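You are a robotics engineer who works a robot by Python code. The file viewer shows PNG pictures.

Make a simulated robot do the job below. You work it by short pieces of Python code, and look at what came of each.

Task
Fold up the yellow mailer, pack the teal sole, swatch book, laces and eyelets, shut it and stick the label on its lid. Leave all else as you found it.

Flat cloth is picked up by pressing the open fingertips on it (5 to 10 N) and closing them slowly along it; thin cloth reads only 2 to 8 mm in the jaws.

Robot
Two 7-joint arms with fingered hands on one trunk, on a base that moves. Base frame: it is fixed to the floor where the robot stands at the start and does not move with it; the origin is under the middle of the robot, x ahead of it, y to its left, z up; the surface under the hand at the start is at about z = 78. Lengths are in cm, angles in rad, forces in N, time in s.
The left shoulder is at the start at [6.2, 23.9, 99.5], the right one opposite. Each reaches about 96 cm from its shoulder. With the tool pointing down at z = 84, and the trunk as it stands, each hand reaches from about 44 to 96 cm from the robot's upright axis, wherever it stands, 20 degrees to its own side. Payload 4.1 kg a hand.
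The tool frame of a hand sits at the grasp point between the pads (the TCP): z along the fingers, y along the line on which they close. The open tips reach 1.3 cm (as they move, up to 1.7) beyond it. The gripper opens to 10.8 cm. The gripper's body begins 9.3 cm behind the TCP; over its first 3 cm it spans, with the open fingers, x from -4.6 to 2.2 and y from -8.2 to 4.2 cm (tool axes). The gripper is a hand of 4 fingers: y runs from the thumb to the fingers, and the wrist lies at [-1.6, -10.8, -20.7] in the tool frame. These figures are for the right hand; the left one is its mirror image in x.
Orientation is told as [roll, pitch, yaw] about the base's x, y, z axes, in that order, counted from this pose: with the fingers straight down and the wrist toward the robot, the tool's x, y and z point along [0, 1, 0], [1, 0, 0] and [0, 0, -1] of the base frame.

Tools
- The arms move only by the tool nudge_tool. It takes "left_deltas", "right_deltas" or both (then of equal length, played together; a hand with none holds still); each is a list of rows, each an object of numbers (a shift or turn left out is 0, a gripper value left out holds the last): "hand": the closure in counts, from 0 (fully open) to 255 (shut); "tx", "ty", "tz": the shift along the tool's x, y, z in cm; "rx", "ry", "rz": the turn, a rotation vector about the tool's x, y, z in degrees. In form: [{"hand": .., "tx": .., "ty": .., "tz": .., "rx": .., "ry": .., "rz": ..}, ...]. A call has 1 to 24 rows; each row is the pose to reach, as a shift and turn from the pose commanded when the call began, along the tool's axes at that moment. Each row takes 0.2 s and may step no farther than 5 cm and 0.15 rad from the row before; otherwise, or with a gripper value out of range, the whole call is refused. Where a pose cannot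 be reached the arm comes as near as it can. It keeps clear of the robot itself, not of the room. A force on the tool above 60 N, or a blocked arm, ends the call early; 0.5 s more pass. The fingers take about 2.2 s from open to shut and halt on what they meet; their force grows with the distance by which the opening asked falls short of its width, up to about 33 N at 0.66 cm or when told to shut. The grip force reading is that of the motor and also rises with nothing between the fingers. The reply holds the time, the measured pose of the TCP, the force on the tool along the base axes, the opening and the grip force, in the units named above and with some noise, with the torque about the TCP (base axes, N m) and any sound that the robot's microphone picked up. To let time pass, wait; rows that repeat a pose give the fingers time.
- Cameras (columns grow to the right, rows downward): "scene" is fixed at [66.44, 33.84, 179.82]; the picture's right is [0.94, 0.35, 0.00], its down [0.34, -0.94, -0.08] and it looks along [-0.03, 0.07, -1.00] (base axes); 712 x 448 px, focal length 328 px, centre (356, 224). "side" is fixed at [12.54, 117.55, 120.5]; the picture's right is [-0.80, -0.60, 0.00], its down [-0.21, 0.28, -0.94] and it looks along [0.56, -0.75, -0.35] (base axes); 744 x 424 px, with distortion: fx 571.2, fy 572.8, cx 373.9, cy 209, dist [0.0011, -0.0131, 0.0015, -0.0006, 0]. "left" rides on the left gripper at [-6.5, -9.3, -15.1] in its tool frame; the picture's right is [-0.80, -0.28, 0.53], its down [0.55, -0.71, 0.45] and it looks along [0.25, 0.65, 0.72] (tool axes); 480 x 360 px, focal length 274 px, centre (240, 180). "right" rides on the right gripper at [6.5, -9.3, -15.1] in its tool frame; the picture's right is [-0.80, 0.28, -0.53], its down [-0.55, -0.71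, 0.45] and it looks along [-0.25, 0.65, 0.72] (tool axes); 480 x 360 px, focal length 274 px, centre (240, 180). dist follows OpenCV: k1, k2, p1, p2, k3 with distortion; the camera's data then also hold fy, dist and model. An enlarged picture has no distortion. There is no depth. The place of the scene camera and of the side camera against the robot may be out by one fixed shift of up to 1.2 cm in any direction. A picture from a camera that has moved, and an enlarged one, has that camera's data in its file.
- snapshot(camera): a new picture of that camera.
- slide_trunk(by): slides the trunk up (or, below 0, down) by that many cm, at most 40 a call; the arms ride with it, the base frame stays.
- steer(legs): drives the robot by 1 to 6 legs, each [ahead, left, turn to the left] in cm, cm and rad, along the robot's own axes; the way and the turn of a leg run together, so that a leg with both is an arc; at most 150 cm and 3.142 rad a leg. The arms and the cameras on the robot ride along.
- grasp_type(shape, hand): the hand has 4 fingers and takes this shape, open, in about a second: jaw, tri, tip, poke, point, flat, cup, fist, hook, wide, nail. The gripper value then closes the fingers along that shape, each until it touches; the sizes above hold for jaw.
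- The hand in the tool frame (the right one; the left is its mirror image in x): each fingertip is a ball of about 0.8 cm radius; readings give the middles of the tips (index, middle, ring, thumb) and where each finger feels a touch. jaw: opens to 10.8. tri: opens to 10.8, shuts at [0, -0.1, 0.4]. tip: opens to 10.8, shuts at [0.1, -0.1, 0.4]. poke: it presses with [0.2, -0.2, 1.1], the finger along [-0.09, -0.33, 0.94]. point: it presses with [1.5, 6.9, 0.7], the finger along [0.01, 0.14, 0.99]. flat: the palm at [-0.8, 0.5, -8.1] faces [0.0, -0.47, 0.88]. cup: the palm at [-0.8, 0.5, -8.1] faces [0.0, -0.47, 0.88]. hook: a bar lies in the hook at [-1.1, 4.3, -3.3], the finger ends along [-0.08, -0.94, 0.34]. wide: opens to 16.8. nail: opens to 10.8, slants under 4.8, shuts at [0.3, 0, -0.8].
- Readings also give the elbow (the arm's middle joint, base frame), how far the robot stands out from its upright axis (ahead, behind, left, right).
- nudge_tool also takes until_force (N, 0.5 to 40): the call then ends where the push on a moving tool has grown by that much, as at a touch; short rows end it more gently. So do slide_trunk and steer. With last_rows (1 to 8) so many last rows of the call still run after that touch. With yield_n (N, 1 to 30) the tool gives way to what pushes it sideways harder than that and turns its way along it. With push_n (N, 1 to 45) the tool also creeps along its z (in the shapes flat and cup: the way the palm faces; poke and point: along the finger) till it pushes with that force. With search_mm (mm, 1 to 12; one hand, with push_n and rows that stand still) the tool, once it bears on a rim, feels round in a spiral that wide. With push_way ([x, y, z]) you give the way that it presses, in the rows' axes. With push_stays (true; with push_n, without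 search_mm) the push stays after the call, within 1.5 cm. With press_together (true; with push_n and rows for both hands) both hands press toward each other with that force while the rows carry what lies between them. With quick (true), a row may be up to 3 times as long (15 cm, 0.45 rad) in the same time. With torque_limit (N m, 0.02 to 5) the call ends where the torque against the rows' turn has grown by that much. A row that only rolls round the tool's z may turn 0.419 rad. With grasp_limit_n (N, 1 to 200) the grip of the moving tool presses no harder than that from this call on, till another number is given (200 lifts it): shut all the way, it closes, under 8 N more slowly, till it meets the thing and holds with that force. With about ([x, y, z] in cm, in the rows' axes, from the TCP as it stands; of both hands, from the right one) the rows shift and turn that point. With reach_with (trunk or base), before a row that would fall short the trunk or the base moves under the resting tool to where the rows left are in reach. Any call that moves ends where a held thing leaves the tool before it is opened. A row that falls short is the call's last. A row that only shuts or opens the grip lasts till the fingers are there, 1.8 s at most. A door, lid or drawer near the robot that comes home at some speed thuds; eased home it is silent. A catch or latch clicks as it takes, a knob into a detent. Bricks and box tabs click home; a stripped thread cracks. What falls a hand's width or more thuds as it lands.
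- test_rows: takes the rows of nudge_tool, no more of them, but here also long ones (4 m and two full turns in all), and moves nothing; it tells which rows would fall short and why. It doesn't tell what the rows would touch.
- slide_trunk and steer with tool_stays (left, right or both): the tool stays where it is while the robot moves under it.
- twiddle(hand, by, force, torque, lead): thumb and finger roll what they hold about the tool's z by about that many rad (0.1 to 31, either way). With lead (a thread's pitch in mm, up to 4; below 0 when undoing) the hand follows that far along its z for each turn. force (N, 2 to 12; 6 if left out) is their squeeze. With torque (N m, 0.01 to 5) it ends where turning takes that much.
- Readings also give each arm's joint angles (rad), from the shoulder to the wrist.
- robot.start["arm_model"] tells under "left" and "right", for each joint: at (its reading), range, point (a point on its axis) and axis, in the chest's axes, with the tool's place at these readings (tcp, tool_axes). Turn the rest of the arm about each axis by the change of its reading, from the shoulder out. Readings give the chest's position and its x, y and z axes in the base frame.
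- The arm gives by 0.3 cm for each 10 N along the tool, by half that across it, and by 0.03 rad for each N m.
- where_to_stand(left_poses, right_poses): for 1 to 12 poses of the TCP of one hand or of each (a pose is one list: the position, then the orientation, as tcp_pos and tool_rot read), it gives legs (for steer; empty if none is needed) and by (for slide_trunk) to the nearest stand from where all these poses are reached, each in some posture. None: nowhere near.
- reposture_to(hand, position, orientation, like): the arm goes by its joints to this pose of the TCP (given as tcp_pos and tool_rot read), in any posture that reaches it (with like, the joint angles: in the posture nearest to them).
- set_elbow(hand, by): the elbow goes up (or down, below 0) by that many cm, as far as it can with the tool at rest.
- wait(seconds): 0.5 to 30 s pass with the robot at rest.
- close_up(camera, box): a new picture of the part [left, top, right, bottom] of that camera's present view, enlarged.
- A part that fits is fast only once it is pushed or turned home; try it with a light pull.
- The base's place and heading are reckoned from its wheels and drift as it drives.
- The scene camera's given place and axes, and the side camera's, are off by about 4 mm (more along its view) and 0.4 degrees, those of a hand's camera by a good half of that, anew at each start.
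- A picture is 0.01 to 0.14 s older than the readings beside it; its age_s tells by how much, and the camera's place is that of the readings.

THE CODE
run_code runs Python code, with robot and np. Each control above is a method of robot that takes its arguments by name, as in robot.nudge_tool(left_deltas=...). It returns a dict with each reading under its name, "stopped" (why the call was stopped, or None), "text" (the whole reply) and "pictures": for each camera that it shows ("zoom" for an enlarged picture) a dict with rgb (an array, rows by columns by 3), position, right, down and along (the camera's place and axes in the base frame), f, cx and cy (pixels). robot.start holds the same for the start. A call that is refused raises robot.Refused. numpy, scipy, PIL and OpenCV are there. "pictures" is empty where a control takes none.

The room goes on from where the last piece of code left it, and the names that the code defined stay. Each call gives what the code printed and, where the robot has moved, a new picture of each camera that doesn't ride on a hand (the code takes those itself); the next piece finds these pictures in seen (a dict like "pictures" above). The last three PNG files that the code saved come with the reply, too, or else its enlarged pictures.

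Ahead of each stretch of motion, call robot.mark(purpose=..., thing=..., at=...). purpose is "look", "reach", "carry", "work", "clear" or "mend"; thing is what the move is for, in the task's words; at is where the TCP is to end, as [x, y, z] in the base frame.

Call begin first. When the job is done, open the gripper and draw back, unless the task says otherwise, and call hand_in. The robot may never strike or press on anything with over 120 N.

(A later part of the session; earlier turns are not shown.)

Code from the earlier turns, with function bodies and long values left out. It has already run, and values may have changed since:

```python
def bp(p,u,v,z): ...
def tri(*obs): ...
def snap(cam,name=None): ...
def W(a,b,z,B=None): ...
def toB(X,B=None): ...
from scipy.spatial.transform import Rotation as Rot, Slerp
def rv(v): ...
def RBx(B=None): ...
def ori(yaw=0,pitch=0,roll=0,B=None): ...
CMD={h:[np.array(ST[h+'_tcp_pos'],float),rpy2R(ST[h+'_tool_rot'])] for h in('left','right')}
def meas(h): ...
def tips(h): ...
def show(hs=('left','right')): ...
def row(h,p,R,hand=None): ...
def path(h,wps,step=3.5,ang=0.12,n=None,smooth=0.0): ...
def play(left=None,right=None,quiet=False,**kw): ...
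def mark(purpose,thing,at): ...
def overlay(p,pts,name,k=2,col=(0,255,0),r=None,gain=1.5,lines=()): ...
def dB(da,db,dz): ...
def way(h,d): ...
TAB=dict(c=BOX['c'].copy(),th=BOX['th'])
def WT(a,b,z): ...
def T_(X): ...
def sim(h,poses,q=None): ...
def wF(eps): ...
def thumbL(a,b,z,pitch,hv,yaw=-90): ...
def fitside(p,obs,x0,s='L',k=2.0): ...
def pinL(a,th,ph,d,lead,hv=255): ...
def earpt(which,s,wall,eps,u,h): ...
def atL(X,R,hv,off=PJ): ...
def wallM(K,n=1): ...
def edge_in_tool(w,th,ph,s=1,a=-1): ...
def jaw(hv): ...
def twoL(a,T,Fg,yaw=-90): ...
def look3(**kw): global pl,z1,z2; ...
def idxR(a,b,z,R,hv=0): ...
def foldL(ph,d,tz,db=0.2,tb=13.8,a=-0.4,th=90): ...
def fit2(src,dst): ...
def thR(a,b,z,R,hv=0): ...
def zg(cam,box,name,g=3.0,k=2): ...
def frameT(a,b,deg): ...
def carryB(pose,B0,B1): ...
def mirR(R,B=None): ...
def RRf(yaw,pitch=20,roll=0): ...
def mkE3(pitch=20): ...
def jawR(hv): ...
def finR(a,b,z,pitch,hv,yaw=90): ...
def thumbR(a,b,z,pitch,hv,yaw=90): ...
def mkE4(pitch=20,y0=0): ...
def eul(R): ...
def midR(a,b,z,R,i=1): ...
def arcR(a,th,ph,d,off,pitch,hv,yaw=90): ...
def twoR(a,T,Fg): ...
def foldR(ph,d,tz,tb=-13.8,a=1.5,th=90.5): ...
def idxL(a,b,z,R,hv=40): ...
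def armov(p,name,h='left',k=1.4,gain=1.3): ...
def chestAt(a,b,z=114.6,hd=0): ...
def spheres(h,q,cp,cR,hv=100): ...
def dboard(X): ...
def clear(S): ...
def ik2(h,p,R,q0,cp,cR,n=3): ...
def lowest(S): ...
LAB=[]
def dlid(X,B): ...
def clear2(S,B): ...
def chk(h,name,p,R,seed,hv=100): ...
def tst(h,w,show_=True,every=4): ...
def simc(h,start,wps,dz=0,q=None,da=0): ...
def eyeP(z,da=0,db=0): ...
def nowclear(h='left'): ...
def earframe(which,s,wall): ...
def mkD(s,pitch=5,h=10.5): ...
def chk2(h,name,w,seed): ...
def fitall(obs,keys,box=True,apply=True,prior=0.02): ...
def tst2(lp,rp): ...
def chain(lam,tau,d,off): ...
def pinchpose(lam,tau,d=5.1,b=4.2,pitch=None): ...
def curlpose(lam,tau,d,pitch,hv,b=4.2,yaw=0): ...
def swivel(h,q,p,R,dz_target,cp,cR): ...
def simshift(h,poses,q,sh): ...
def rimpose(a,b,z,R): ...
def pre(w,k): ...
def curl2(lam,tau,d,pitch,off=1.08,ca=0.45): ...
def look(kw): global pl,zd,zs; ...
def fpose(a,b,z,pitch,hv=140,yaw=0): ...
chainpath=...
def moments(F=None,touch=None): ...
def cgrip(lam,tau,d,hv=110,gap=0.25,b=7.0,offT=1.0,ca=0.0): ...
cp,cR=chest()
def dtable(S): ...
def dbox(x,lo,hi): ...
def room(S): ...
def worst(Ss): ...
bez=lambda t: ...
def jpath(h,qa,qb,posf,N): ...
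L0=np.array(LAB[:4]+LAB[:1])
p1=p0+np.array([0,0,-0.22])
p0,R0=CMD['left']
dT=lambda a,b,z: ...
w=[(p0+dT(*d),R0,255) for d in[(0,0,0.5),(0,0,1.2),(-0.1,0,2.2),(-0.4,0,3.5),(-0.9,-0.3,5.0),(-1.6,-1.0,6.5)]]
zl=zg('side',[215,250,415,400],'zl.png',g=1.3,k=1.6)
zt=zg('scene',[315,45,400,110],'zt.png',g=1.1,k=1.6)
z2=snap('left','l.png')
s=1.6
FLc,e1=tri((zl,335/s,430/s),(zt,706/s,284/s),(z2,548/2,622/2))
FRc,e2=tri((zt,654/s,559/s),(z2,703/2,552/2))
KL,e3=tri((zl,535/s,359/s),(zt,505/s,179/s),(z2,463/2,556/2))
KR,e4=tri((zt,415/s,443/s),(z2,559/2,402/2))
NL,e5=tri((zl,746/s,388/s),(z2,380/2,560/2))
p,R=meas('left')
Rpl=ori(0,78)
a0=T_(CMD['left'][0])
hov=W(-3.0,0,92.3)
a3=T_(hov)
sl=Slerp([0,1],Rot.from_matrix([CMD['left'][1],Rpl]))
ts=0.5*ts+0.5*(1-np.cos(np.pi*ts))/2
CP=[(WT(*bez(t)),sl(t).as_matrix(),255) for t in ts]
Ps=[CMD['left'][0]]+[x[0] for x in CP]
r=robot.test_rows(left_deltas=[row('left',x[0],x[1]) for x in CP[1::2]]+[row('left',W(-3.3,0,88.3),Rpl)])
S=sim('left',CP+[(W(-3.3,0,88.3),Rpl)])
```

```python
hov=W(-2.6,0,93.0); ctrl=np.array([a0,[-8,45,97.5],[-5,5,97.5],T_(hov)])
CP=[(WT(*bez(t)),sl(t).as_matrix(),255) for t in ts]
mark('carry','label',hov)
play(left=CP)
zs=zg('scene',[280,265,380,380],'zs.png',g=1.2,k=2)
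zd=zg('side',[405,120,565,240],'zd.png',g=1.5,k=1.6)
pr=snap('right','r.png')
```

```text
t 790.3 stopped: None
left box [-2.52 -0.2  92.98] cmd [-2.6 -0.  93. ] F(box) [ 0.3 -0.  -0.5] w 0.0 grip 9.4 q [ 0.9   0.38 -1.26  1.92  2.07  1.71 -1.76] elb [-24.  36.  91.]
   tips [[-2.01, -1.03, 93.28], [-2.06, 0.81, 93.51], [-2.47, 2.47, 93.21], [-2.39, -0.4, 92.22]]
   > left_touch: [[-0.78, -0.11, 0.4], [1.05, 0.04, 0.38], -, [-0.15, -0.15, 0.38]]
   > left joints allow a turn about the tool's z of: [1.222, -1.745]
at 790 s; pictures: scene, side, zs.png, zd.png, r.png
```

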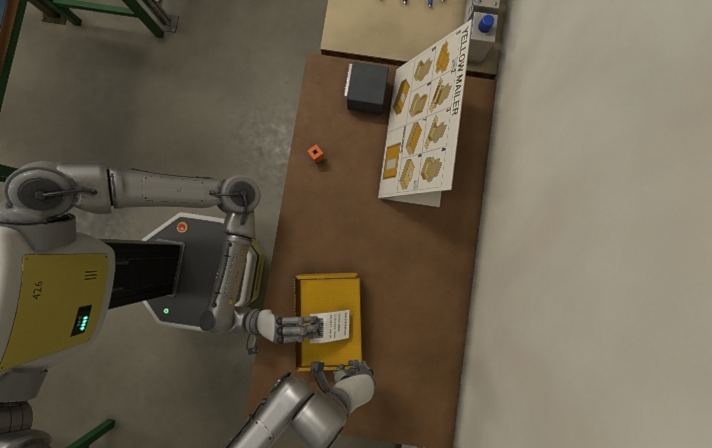

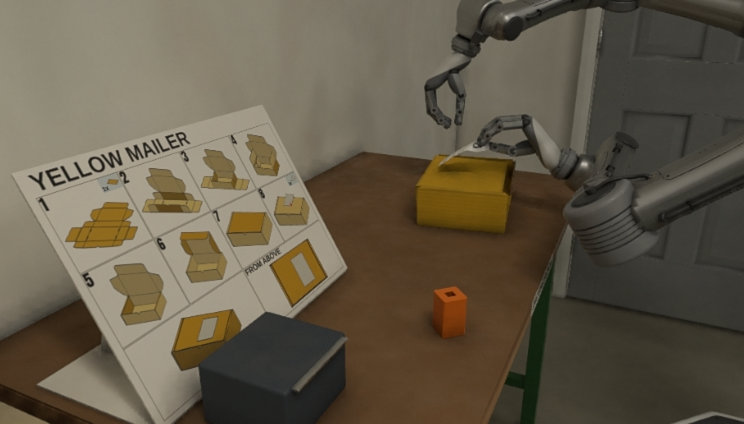

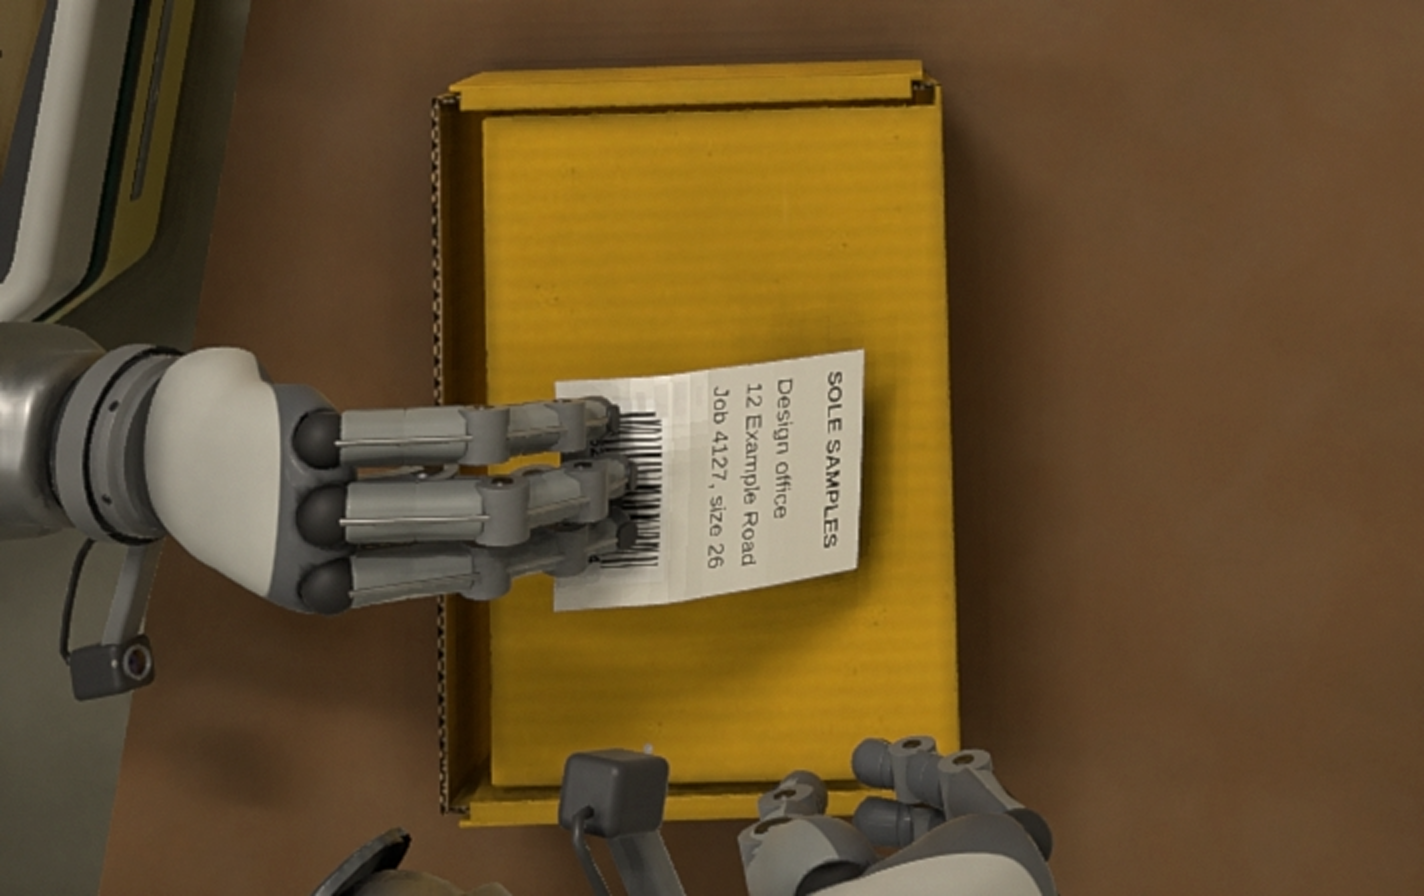

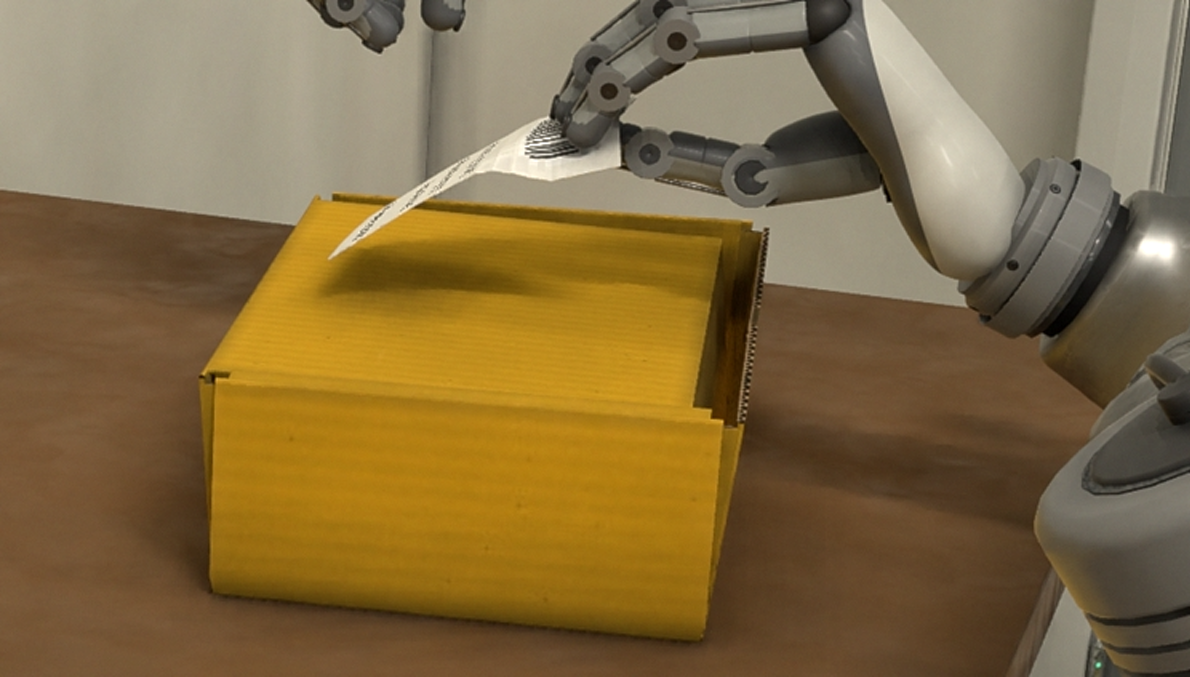

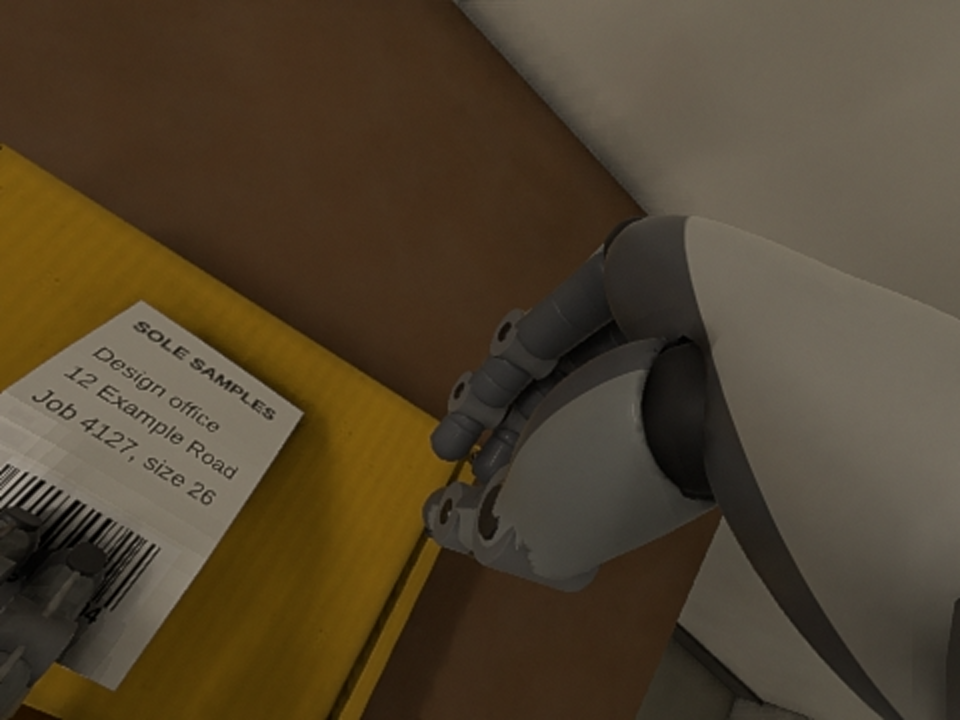

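```python
s=1.6
fl=tri((zs,864/2,349/2),(zd,329/s,260/s)); nl=tri((zs,555/2,382/2),(zd,621/s,166/s)); lfr=tri((zs,492/2,783/2),(zd,721/s,238/s))
flr=tri((zs,864/2,349/2),(pr,141/2,301/2)); frr=tri((zs,857/2,569/2),(pr,304/2,413/2)); nrr=tri((zs,554/2,611/2),(pr,115/2,689/2))
for n,x in(('FL',fl),('NL',nl),('lid FR',lfr),('FL r',flr),('FR r',frr),('NR r',nrr)): print(n,np.round(toB(x[0]),2),x[1])
for n,uv,z in(('lid fl',(484,120),85.6),('lid fr',(492,783),85.6),('lid bl',(941,106),85.95),('lid b',(958,700),85.95)): print(n,np.round(toB(bp(zs,uv[0]/2,uv[1]/2,z)),2))
for z in(87.5,88,88.5): print(z,np.round(toB(bp(zs,864/2,349/2,z)),2),np.round(toB(bp(zs,857/2,569/2,z)),2))
for z in(92.3,93): print(z,np.round(toB(bp(zs,555/2,382/2,z)),2),np.round(toB(bp(zs,554/2,611/2,z)),2))
pl=snap('left'); z2=zg('left',[150,160,400,340],'z2.png',g=1.4,k=2)
```

```text
FL [ 6.63  3.62 87.84] [array([-0.6,  0.2]), array([-0.8,  0.2])]
NL [-3.64  3.55 92.03] [array([0.4, 0. ]), array([0.5, 0.1])]
lid FR [ -6.95 -11.66  85.54] [array([ 1.4, -0.2]), array([ 1.6, -0. ])]
FL r [ 6.35  3.83 87.98] [array([-4.7, -2.4]), array([ 4.8, -2. ])]
FR r [ 5.97 -3.91 87.  ] [array([-3.5, -3.7]), array([ 4.1, -1. ])]
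NR r [-3.47 -3.14 95.41] [array([-2.3,  1.5]), array([ 0.8, -4.1])]
lid fl [-7.02 11.79 85.6 ]
lid fr [ -7.04 -11.66  85.6 ]
lid bl [ 9.64 11.89 85.95]
lid b [ 9.67 -9.1  85.95]
87.5 [ 6.66  3.56 87.5 ] [ 6.23 -4.04 87.5 ]
88 [ 6.68  3.65 88.  ] [ 6.24 -3.91 88.  ]
88.5 [ 6.69  3.74 88.5 ] [ 6.26 -3.78 88.5 ]
92.3 [-3.62  3.6  92.3 ] [-3.77 -3.9  92.3 ]
93 [-3.52  3.73 93.  ] [-3.67 -3.71 93.  ]
at 790 s; pictures: z2.png
```

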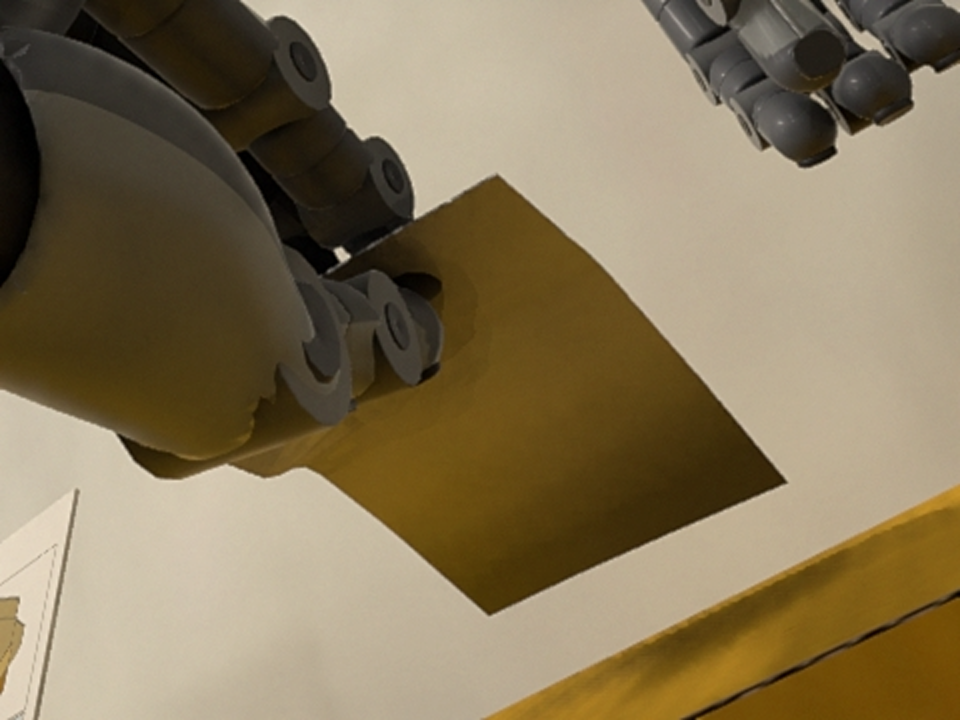

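```python
a_=tri((zs,864/2,349/2),(z2,490/2,615/2)); b_=tri((zs,857/2,569/2),(z2,787/2,482/2)); print(np.round(toB(a_[0]),2),np.round(toB(b_[0]),2),a_[1],b_[1])
p0,R0=CMD['left']; E0=W(6.44,-0.155,87.88); E1=W(6.8,0.08,87.88)
Rz=rv([0,0,np.radians(2.0)]); p1=E1+Rz@(p0-E0); R1=Rz@R0; print(toB(p1))
x=toB(p1)
w1=[(p1+dB(0,0,-0.9),R1,255)]
w2=[(p1+dB(0,0,-1.95),R1,255)]
w3=[(W(x[0]-0.42,x[1]+0.03,89.8),ori(1.6,74),255),(W(x[0]-0.75,x[1]+0.08,88.5),ori(1.2,69),255)]
pp=chainpath('left',(w1,dict(n=3)),(w2,dict(n=3)),(w3,dict(n=5)))
r=robot.test_rows(left_deltas=[row('left',x_[0],x_[1]) for x_ in pp]); print(r['text'].split('\n')[0])
S=sim('left',pp); print(room(spheres('left',S[-1][0],cp,cR,255)))
if 'short' not in r['text'].split('\n')[0]:
    mark('carry','label',pp[-1][0])
    play(left=pp)
    zs=zg('scene',[280,265,380,380],'zs.png',g=1.2,k=2)
    zd=zg('side',[405,130,565,240],'zd.png',g=1.5,k=1.6)
    pr=snap('right','r.png')
```

```text
[ 6.68  3.63 87.94] [ 6.23 -4.   87.58] [array([0.1, 0.2]), array([-0.2,  0.1])] [array([-0. , -0.3]), array([ 0.4, -0.3])]
[-2.24071682 -0.08470371 93.        ]
every row is in reach
{'board': (35.4, 'upper'), 'wall': (43.4, 'tip'), 'table': (4.1, 'wrist'), 'block': (17.0, 'upper'), 'printer': (36.1, 'upper'), 'label': (36.2, 'upper'), 'box': (-0.1, 'hand')}
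t 793.8 stopped: None
left box [-2.9  -0.17 88.57] cmd [-2.99 -0.   88.5 ] F(box) [ 0.2 -0.7 -0.2] w 0.0 grip 10.0 q [ 0.81  0.33 -1.18  1.9   2.14  1.67 -1.79] elb [-26.  35.  88.]
   tips [[-2.36, -1.12, 88.68], [-2.37, 0.73, 88.99], [-2.88, 2.5, 88.77], [-2.89, -0.37, 87.8]]
   > left_touch: [[-0.88, -0.17, 0.4], [0.96, 0.03, 0.34], -, [-0.25, 0.03, 0.39]]
   > left joints allow a turn about the tool's z of: [1.047, -1.571]
at 794 s; pictures: scene, side, zs.png, zd.png, r.png
```

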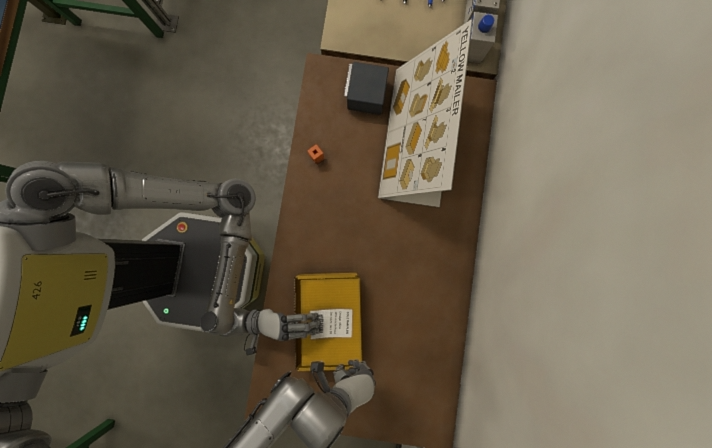

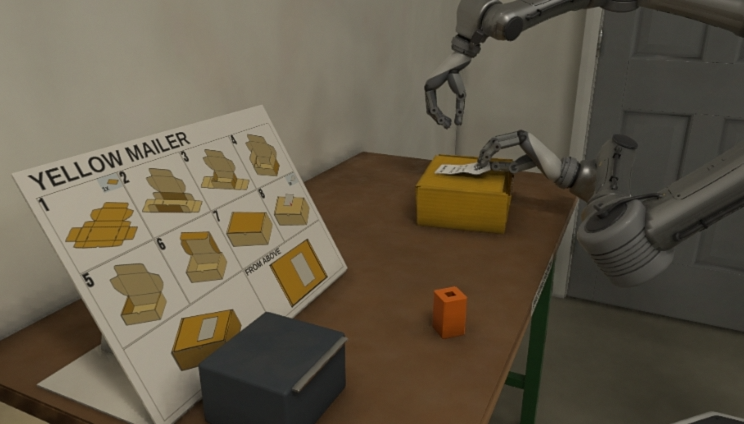

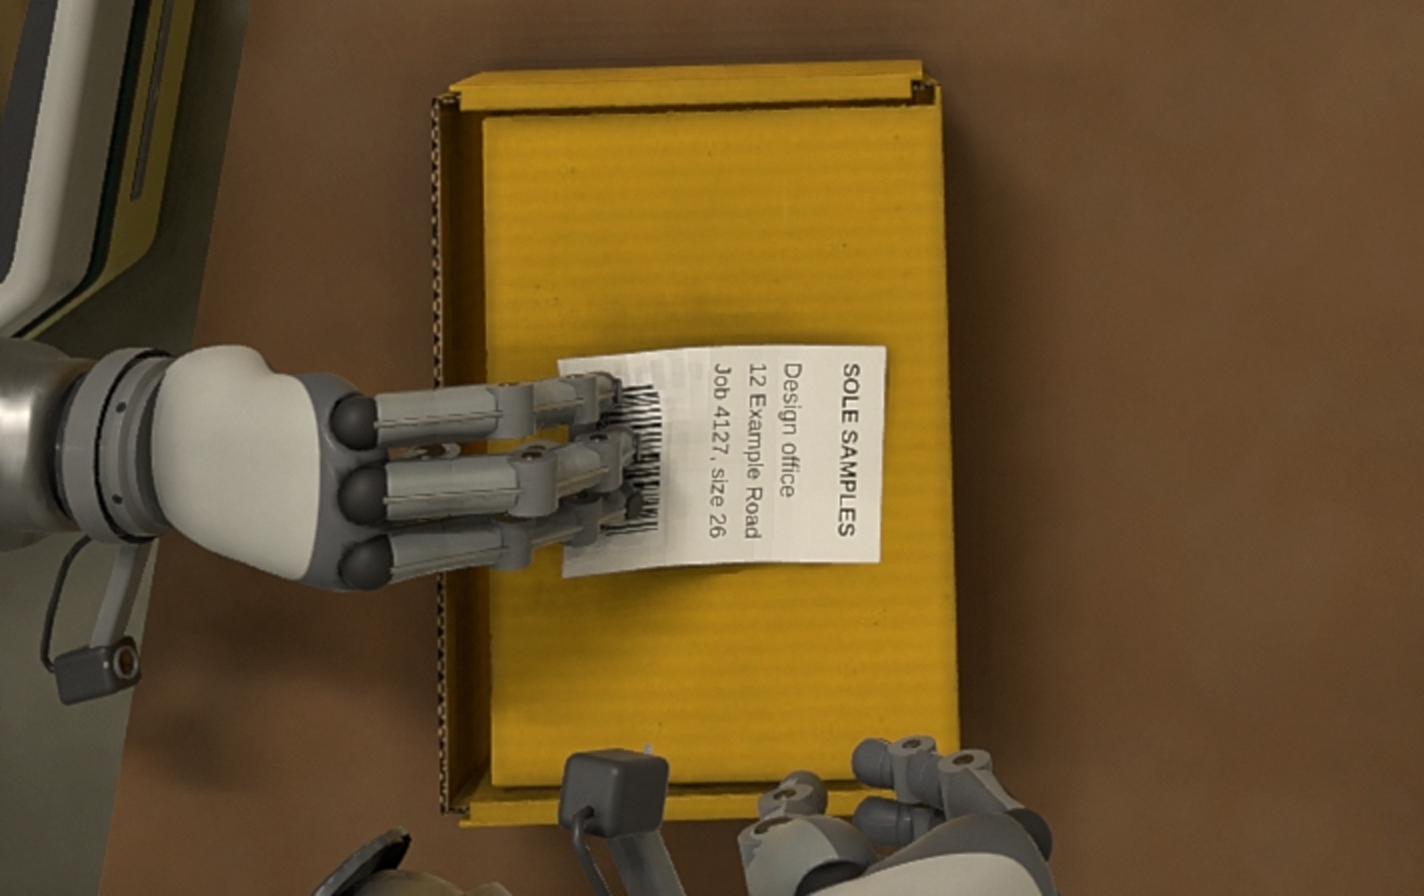

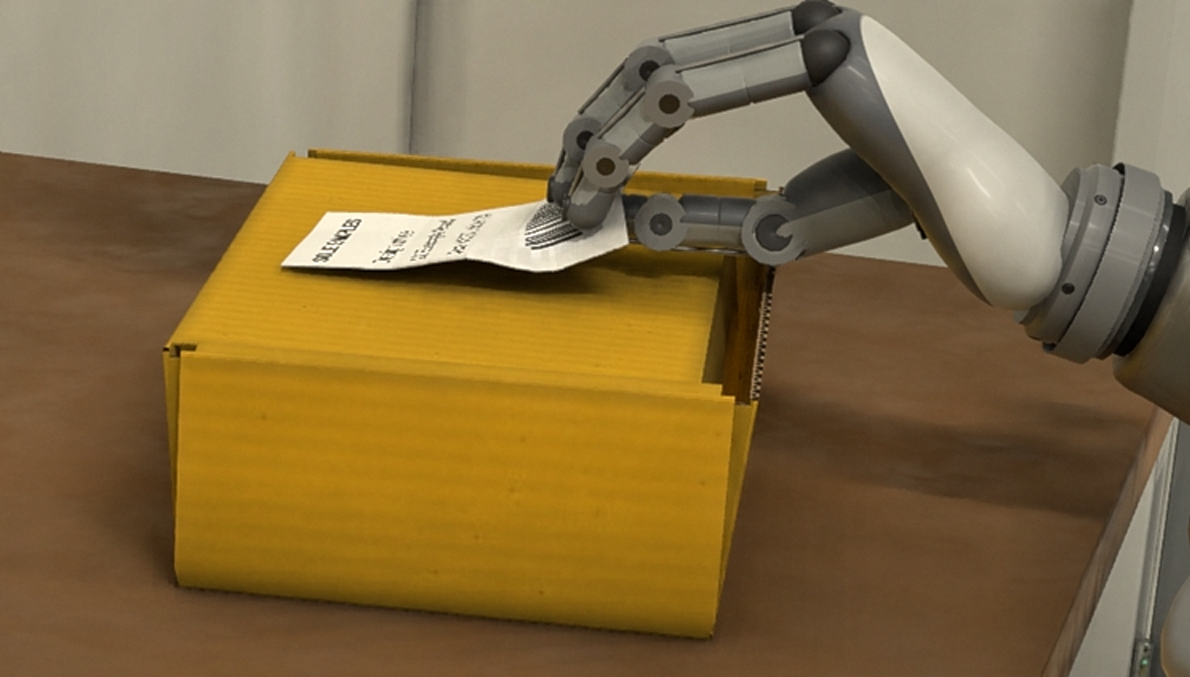

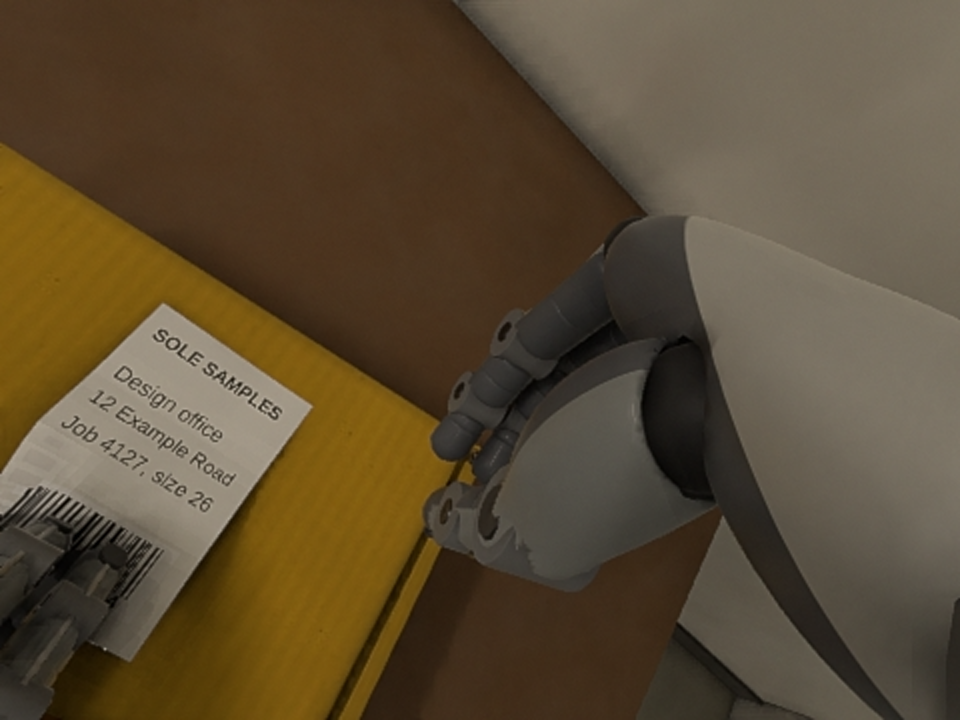

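```python
for uv,z in(((886,347),86.0),((880,562),86.0),((790,344),85.95),((790,564),85.95)): print(np.round(toB(bp(zs,uv[0]/2,uv[1]/2,z)),2))
s=1.6
for o in(((zs,886/2,347/2),(zd,281/s,266/s)),((zs,880/2,562/2),(zd,326/s,212/s)),((zs,558/2,360/2),(zd,628/s,244/s))):
    x=tri(*o); print(np.round(toB(x[0]),2),x[1])
print(np.round(toB(bp(zs,563/2,578/2,89.2)),2))
z3=zg('side',[440,155,505,190],'z3.png',g=1.3,k=1.8)
```

```text
[ 7.42  3.35 86.  ]
[ 7.02 -4.21 86.  ]
[ 3.96  3.54 85.95]
[ 3.79 -4.21 85.95]
[ 7.39  3.37 86.18] [array([-0.5,  0.2]), array([-0.6,  0.2])]
[ 7.   -4.21 86.01] [array([-0.2,  0.1]), array([-0.2,  0.2])]
[-4.09  3.54 87.89] [array([ 0.6, -0. ]), array([0.8, 0.1])]
[-3.89 -3.64 89.2 ]
at 794 s; pictures: z3.png
```

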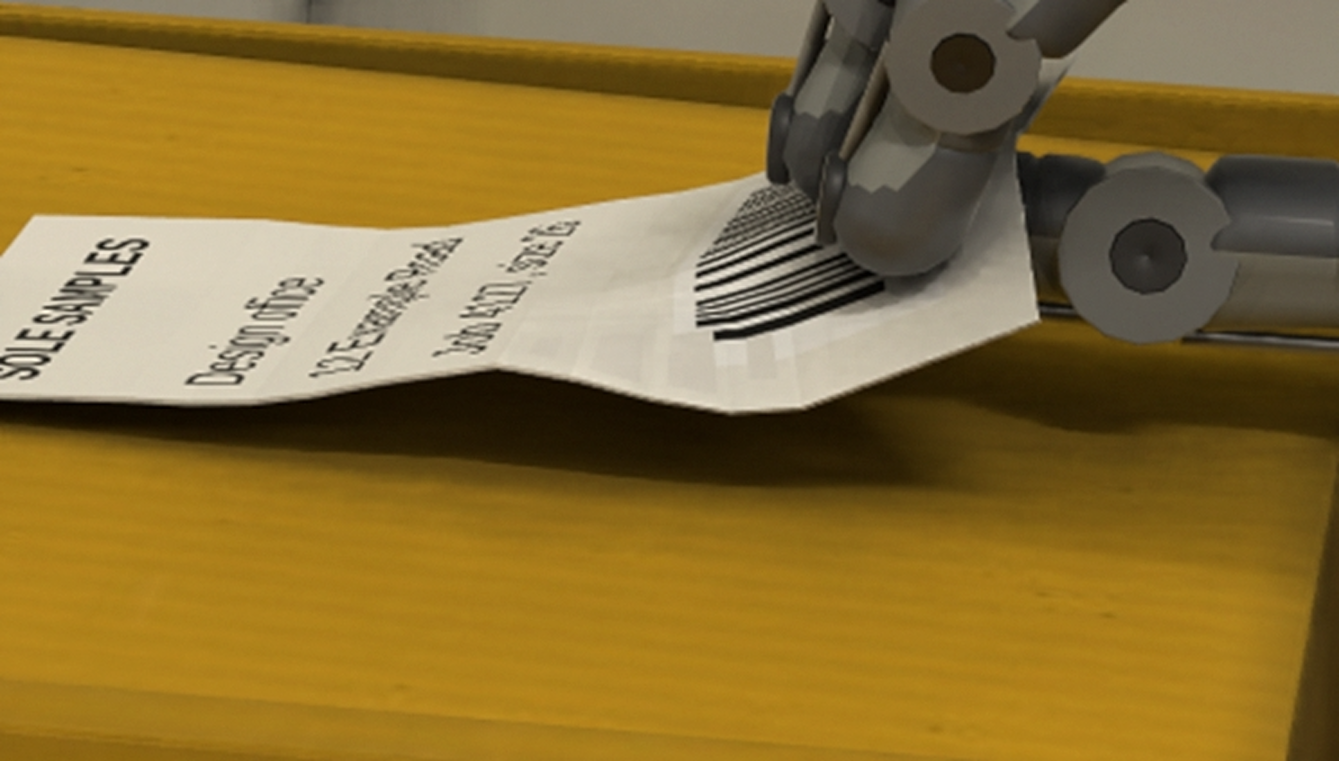

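```python
p0,R0=CMD['left']; Rz=rv([0,0,np.radians(2.8)])
wl=[(p0+dB(-0.33,0.08,0),Rz@R0,255)]
wr=[fpose(6.3,-3.5,91.5,-15,238),fpose(5.75,0.4,88.2,-15,240)]
pr_=path('right',wr,n=7); pl_=path('left',wl,n=4)
if tst2(pl_,pr_):
    mark('reach','label (press it on)',wr[-1][0])
    play(left=pl_,right=pr_)
    zs=zg('scene',[280,265,380,380],'zs.png',g=1.2,k=2)
    zd=zg('side',[405,120,565,230],'zd.png',g=1.5,k=1.6)
    pr=snap('right','r.png')
```

```text
7 every row is in reach
t 796.4 stopped: None
left box [-3.11 -0.1  88.45] cmd [-3.32  0.08 88.5 ] F(box) [0.2 0.8 0.6] w 0.0 grip 10.0 q [ 0.8   0.3  -1.17  1.89  2.12  1.72 -1.83] elb [-26.  34.  87.]
   tips [[-2.53, -0.89, 88.72], [-2.62, 0.81, 88.87], [-3.23, 2.57, 88.66], [-3.1, -0.19, 87.58]]
right box [ 4.88  0.22 88.52] cmd [ 4.78  0.4  88.89] F(box) [-0.1  1.1 -0.2] w 0.64 grip 0.1 q [ 1.71  0.52 -1.74  1.4   1.49 -1.    1.13] elb [-26. -22. 121.]
   tips [[5.82, 1.0, 87.82], [5.85, -0.83, 87.78], [5.97, -2.49, 88.12], [3.63, 0.27, 88.59]]
   > left_touch: [[-0.8, -0.21, 0.33], [1.02, 0.04, 0.38], -, [-0.21, -0.16, 0.46]]
   > left joints allow a turn about the tool's z of: [1.047, -1.396]
   > right joints allow a turn about the tool's z of: [1.222, -1.222]
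at 796 s; pictures: scene, side, zs.png, zd.png, r.png
```

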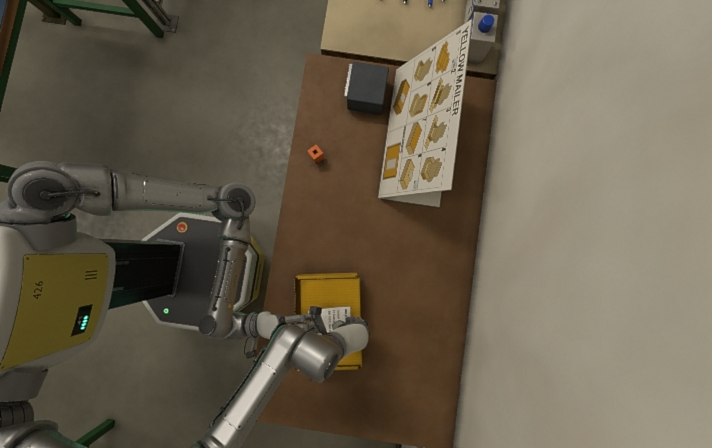

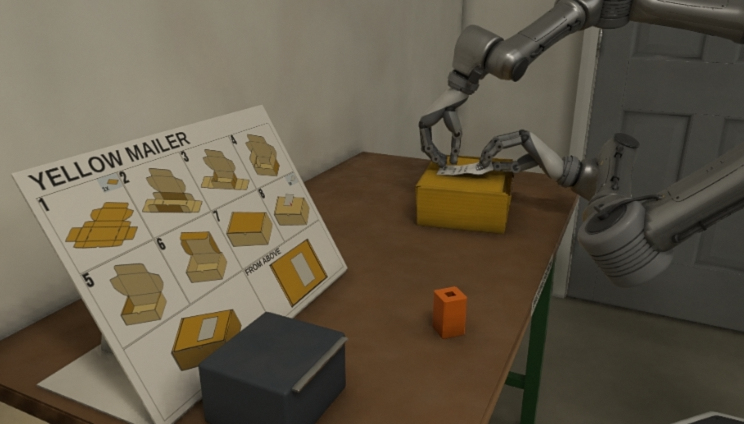

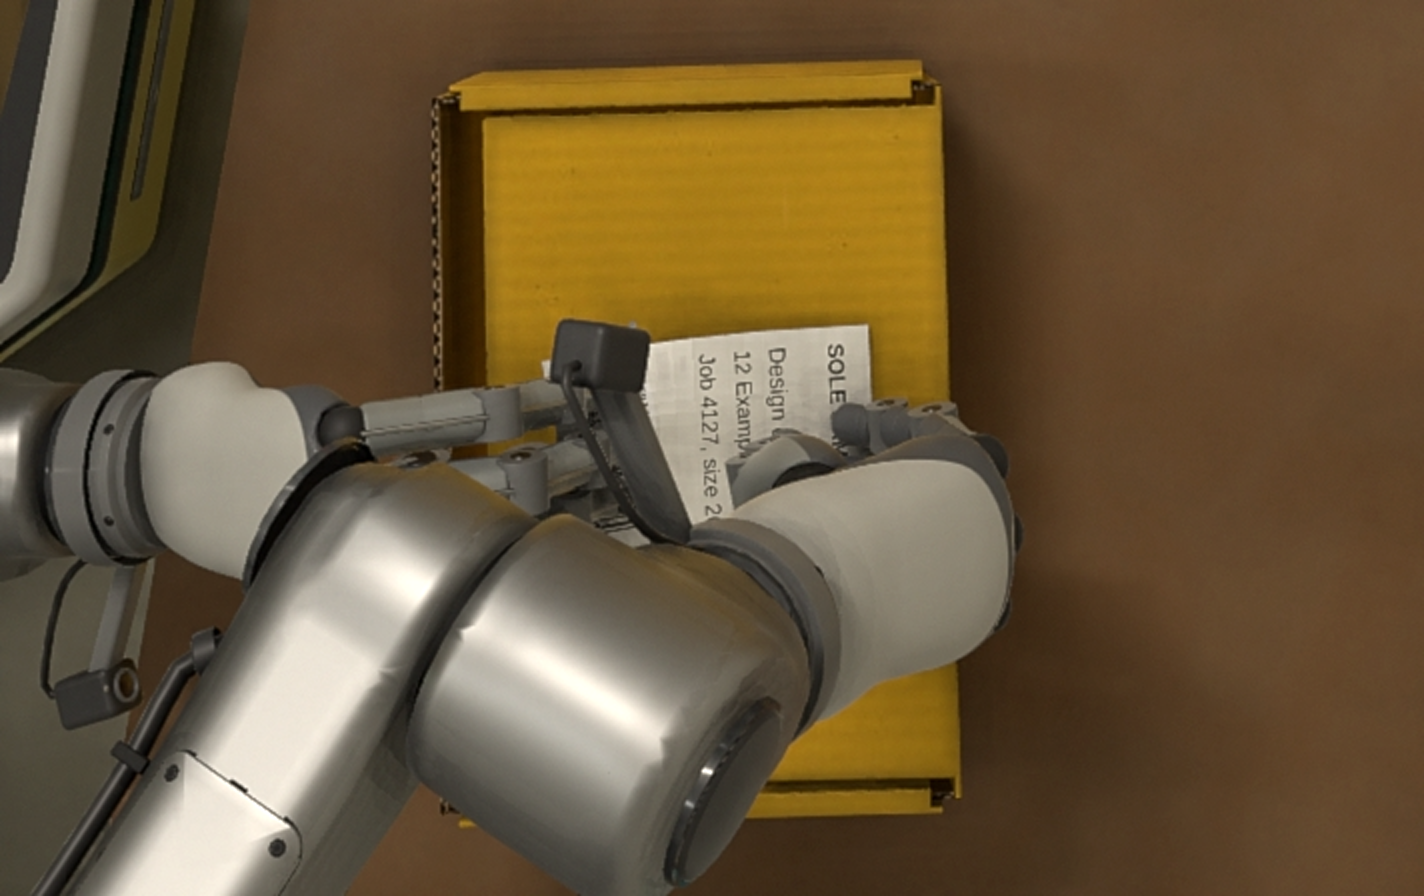

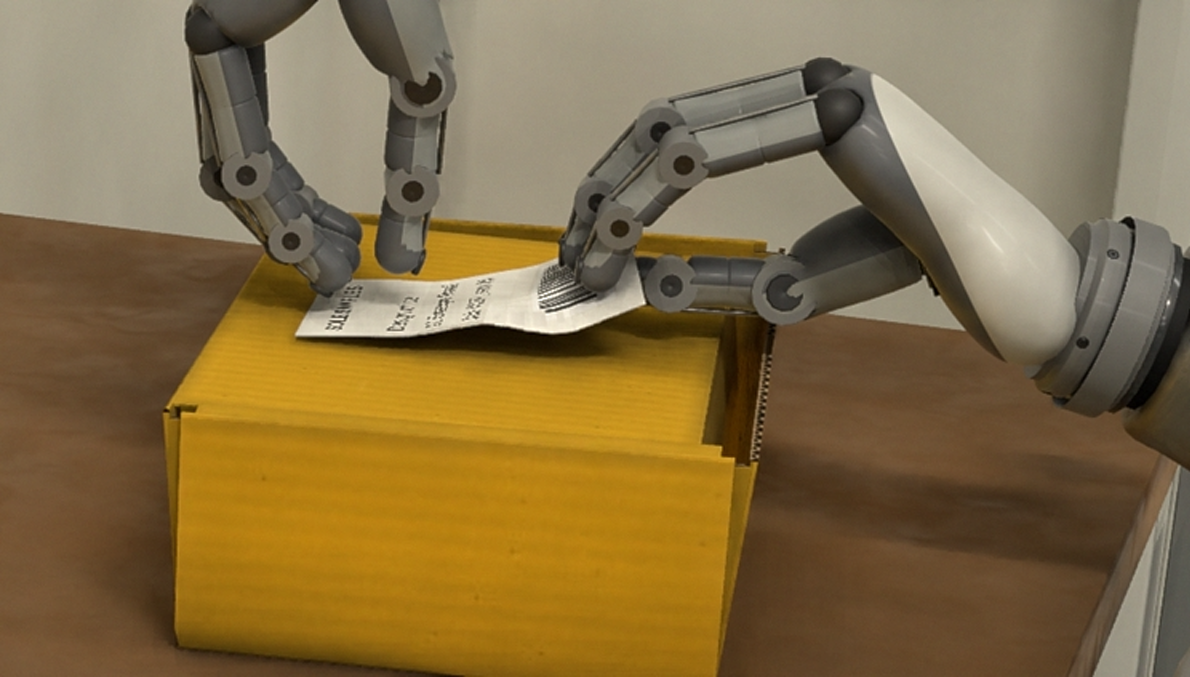

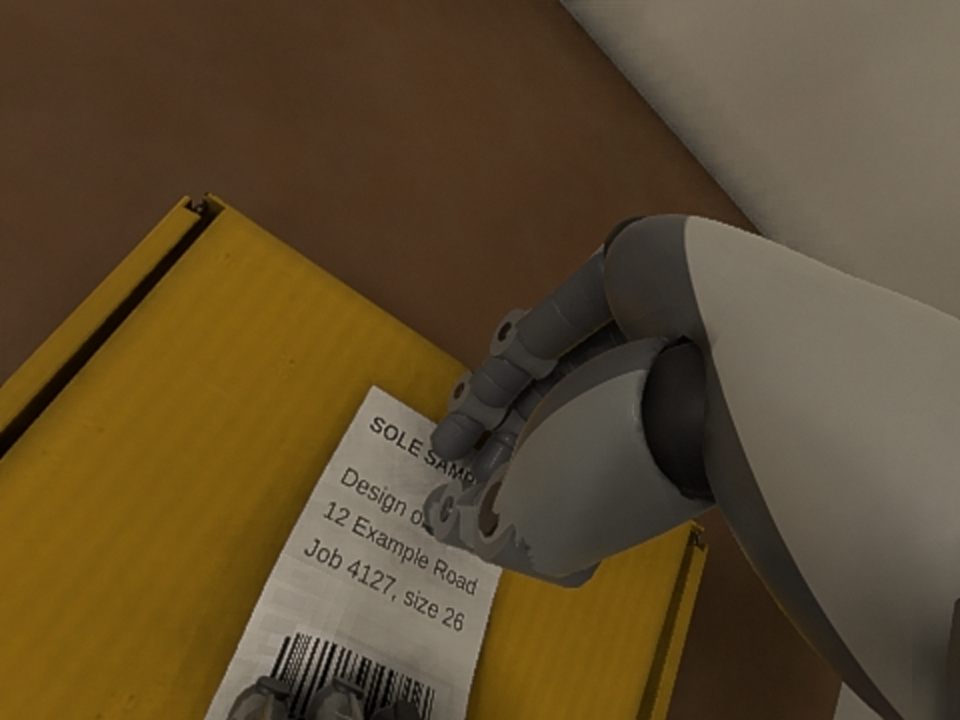

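```python
p0,R0=CMD['right']
mark('work','label (press it on)',p0+dB(0,0,-1.1))
play(right=[(p0+dB(0,0,-0.75),R0,240)]*7,push_n=7,push_way=way('right',(0,0,-1)),push_stays=True)
RR_free=R0
p0,R0=CMD['left']
wl=[(p0+dB(0.1,0,0.25),R0,240),(p0+dB(0,0,0.55),R0,222),(p0+dB(-0.3,0,0.7),R0,212),(p0+dB(-1.2,0,0.8),R0,205),(p0+dB(-2.4,0,0.9),R0,200),(p0+dB(-4,0.3,1.2),R0,195),(p0+dB(-6,1.0,1.9),R0,185)]
r=robot.test_rows(left_deltas=[row('left',x_[0],x_[1]) for x_ in wl]); print(r['text'].split('\n')[0])
if 'short' not in r['text'].split('\n')[0]:
    mark('clear','label',wl[-1][0])
    play(left=wl); show(['right'])
    zs=zg('scene',[280,265,380,380],'zs.png',g=1.2,k=2)
    zd=zg('side',[405,120,565,230],'zd.png',g=1.5,k=1.6)
    pr=snap('right','r.png')
```

```text
t 798.3 stopped: None
right box [ 5.    0.34 87.53] cmd [ 4.94  0.35 87.23] F(box) [ 0.9 -0.9  8.7] w 0.6 grip 0.0 q [ 1.7   0.51 -1.74  1.4   1.47 -0.99  1.14] elb [-26. -22. 120.]
   tips [[5.77, 1.15, 86.95], [5.96, -0.71, 86.79], [6.09, -2.37, 87.14], [3.7, 0.32, 87.54]]
   > left_mean force: [0.09, -0.06, -0.02]
   > left_touch: [[-0.78, -0.12, 0.36], [1.01, -0.1, 0.29], -, [-0.13, -0.24, 0.33]]
   > right_mean force: [1.38, 0.22, 7.07]
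   > right_still pressing with: 7
   > right_touch: [[0.41, 0.94, 1.14], -, -, -]
   > right joints allow a turn about the tool's z of: [1.222, -1.222]
every row is in reach
t 800.4 stopped: None
left box [-9.17  0.85 90.45] cmd [-9.32  1.08 90.4 ] F(box) [-1.   0.5  0.1] w 3.59 grip 0.0 q [ 0.64  0.26 -1.12  2.08  1.97  1.69 -2.02] elb [-31.  35.  83.]
   tips [[-8.02, 0.16, 92.35], [-8.06, 1.84, 92.38], [-8.54, 3.72, 92.63], [-10.04, 1.04, 87.48]]
   > left_touch: [-, -, -, [0.11, -2.25, 0.21]]
   > right_still pressing with: 7
   > right_touch: [[0.44, 1.36, 1.22], -, -, -]
   > left joints allow a turn about the tool's z of: [1.222, -1.222]
t 800.4 stopped: None
right box [ 4.82  0.3  87.56] cmd [ 4.94  0.35 87.23] F(box) [-0.4  0.5  6. ] w 0.63 grip 0.1 q [ 1.7   0.51 -1.74  1.4   1.47 -0.99  1.14] elb [-26. -22. 120.]
   tips [[5.87, 1.08, 86.83], [5.72, -0.58, 86.9], [5.91, -2.41, 87.16], [3.54, 0.31, 87.57]]
   > left_touch: [-, -, -, [0.11, -2.25, 0.21]]
   > right_still pressing with: 7
   > right_touch: [[0.44, 1.36, 1.22], -, -, -]
   > left joints allow a turn about the tool's z of: [1.222, -1.222]
at 801 s; pictures: scene, side, zs.png, zd.png, r.png
```

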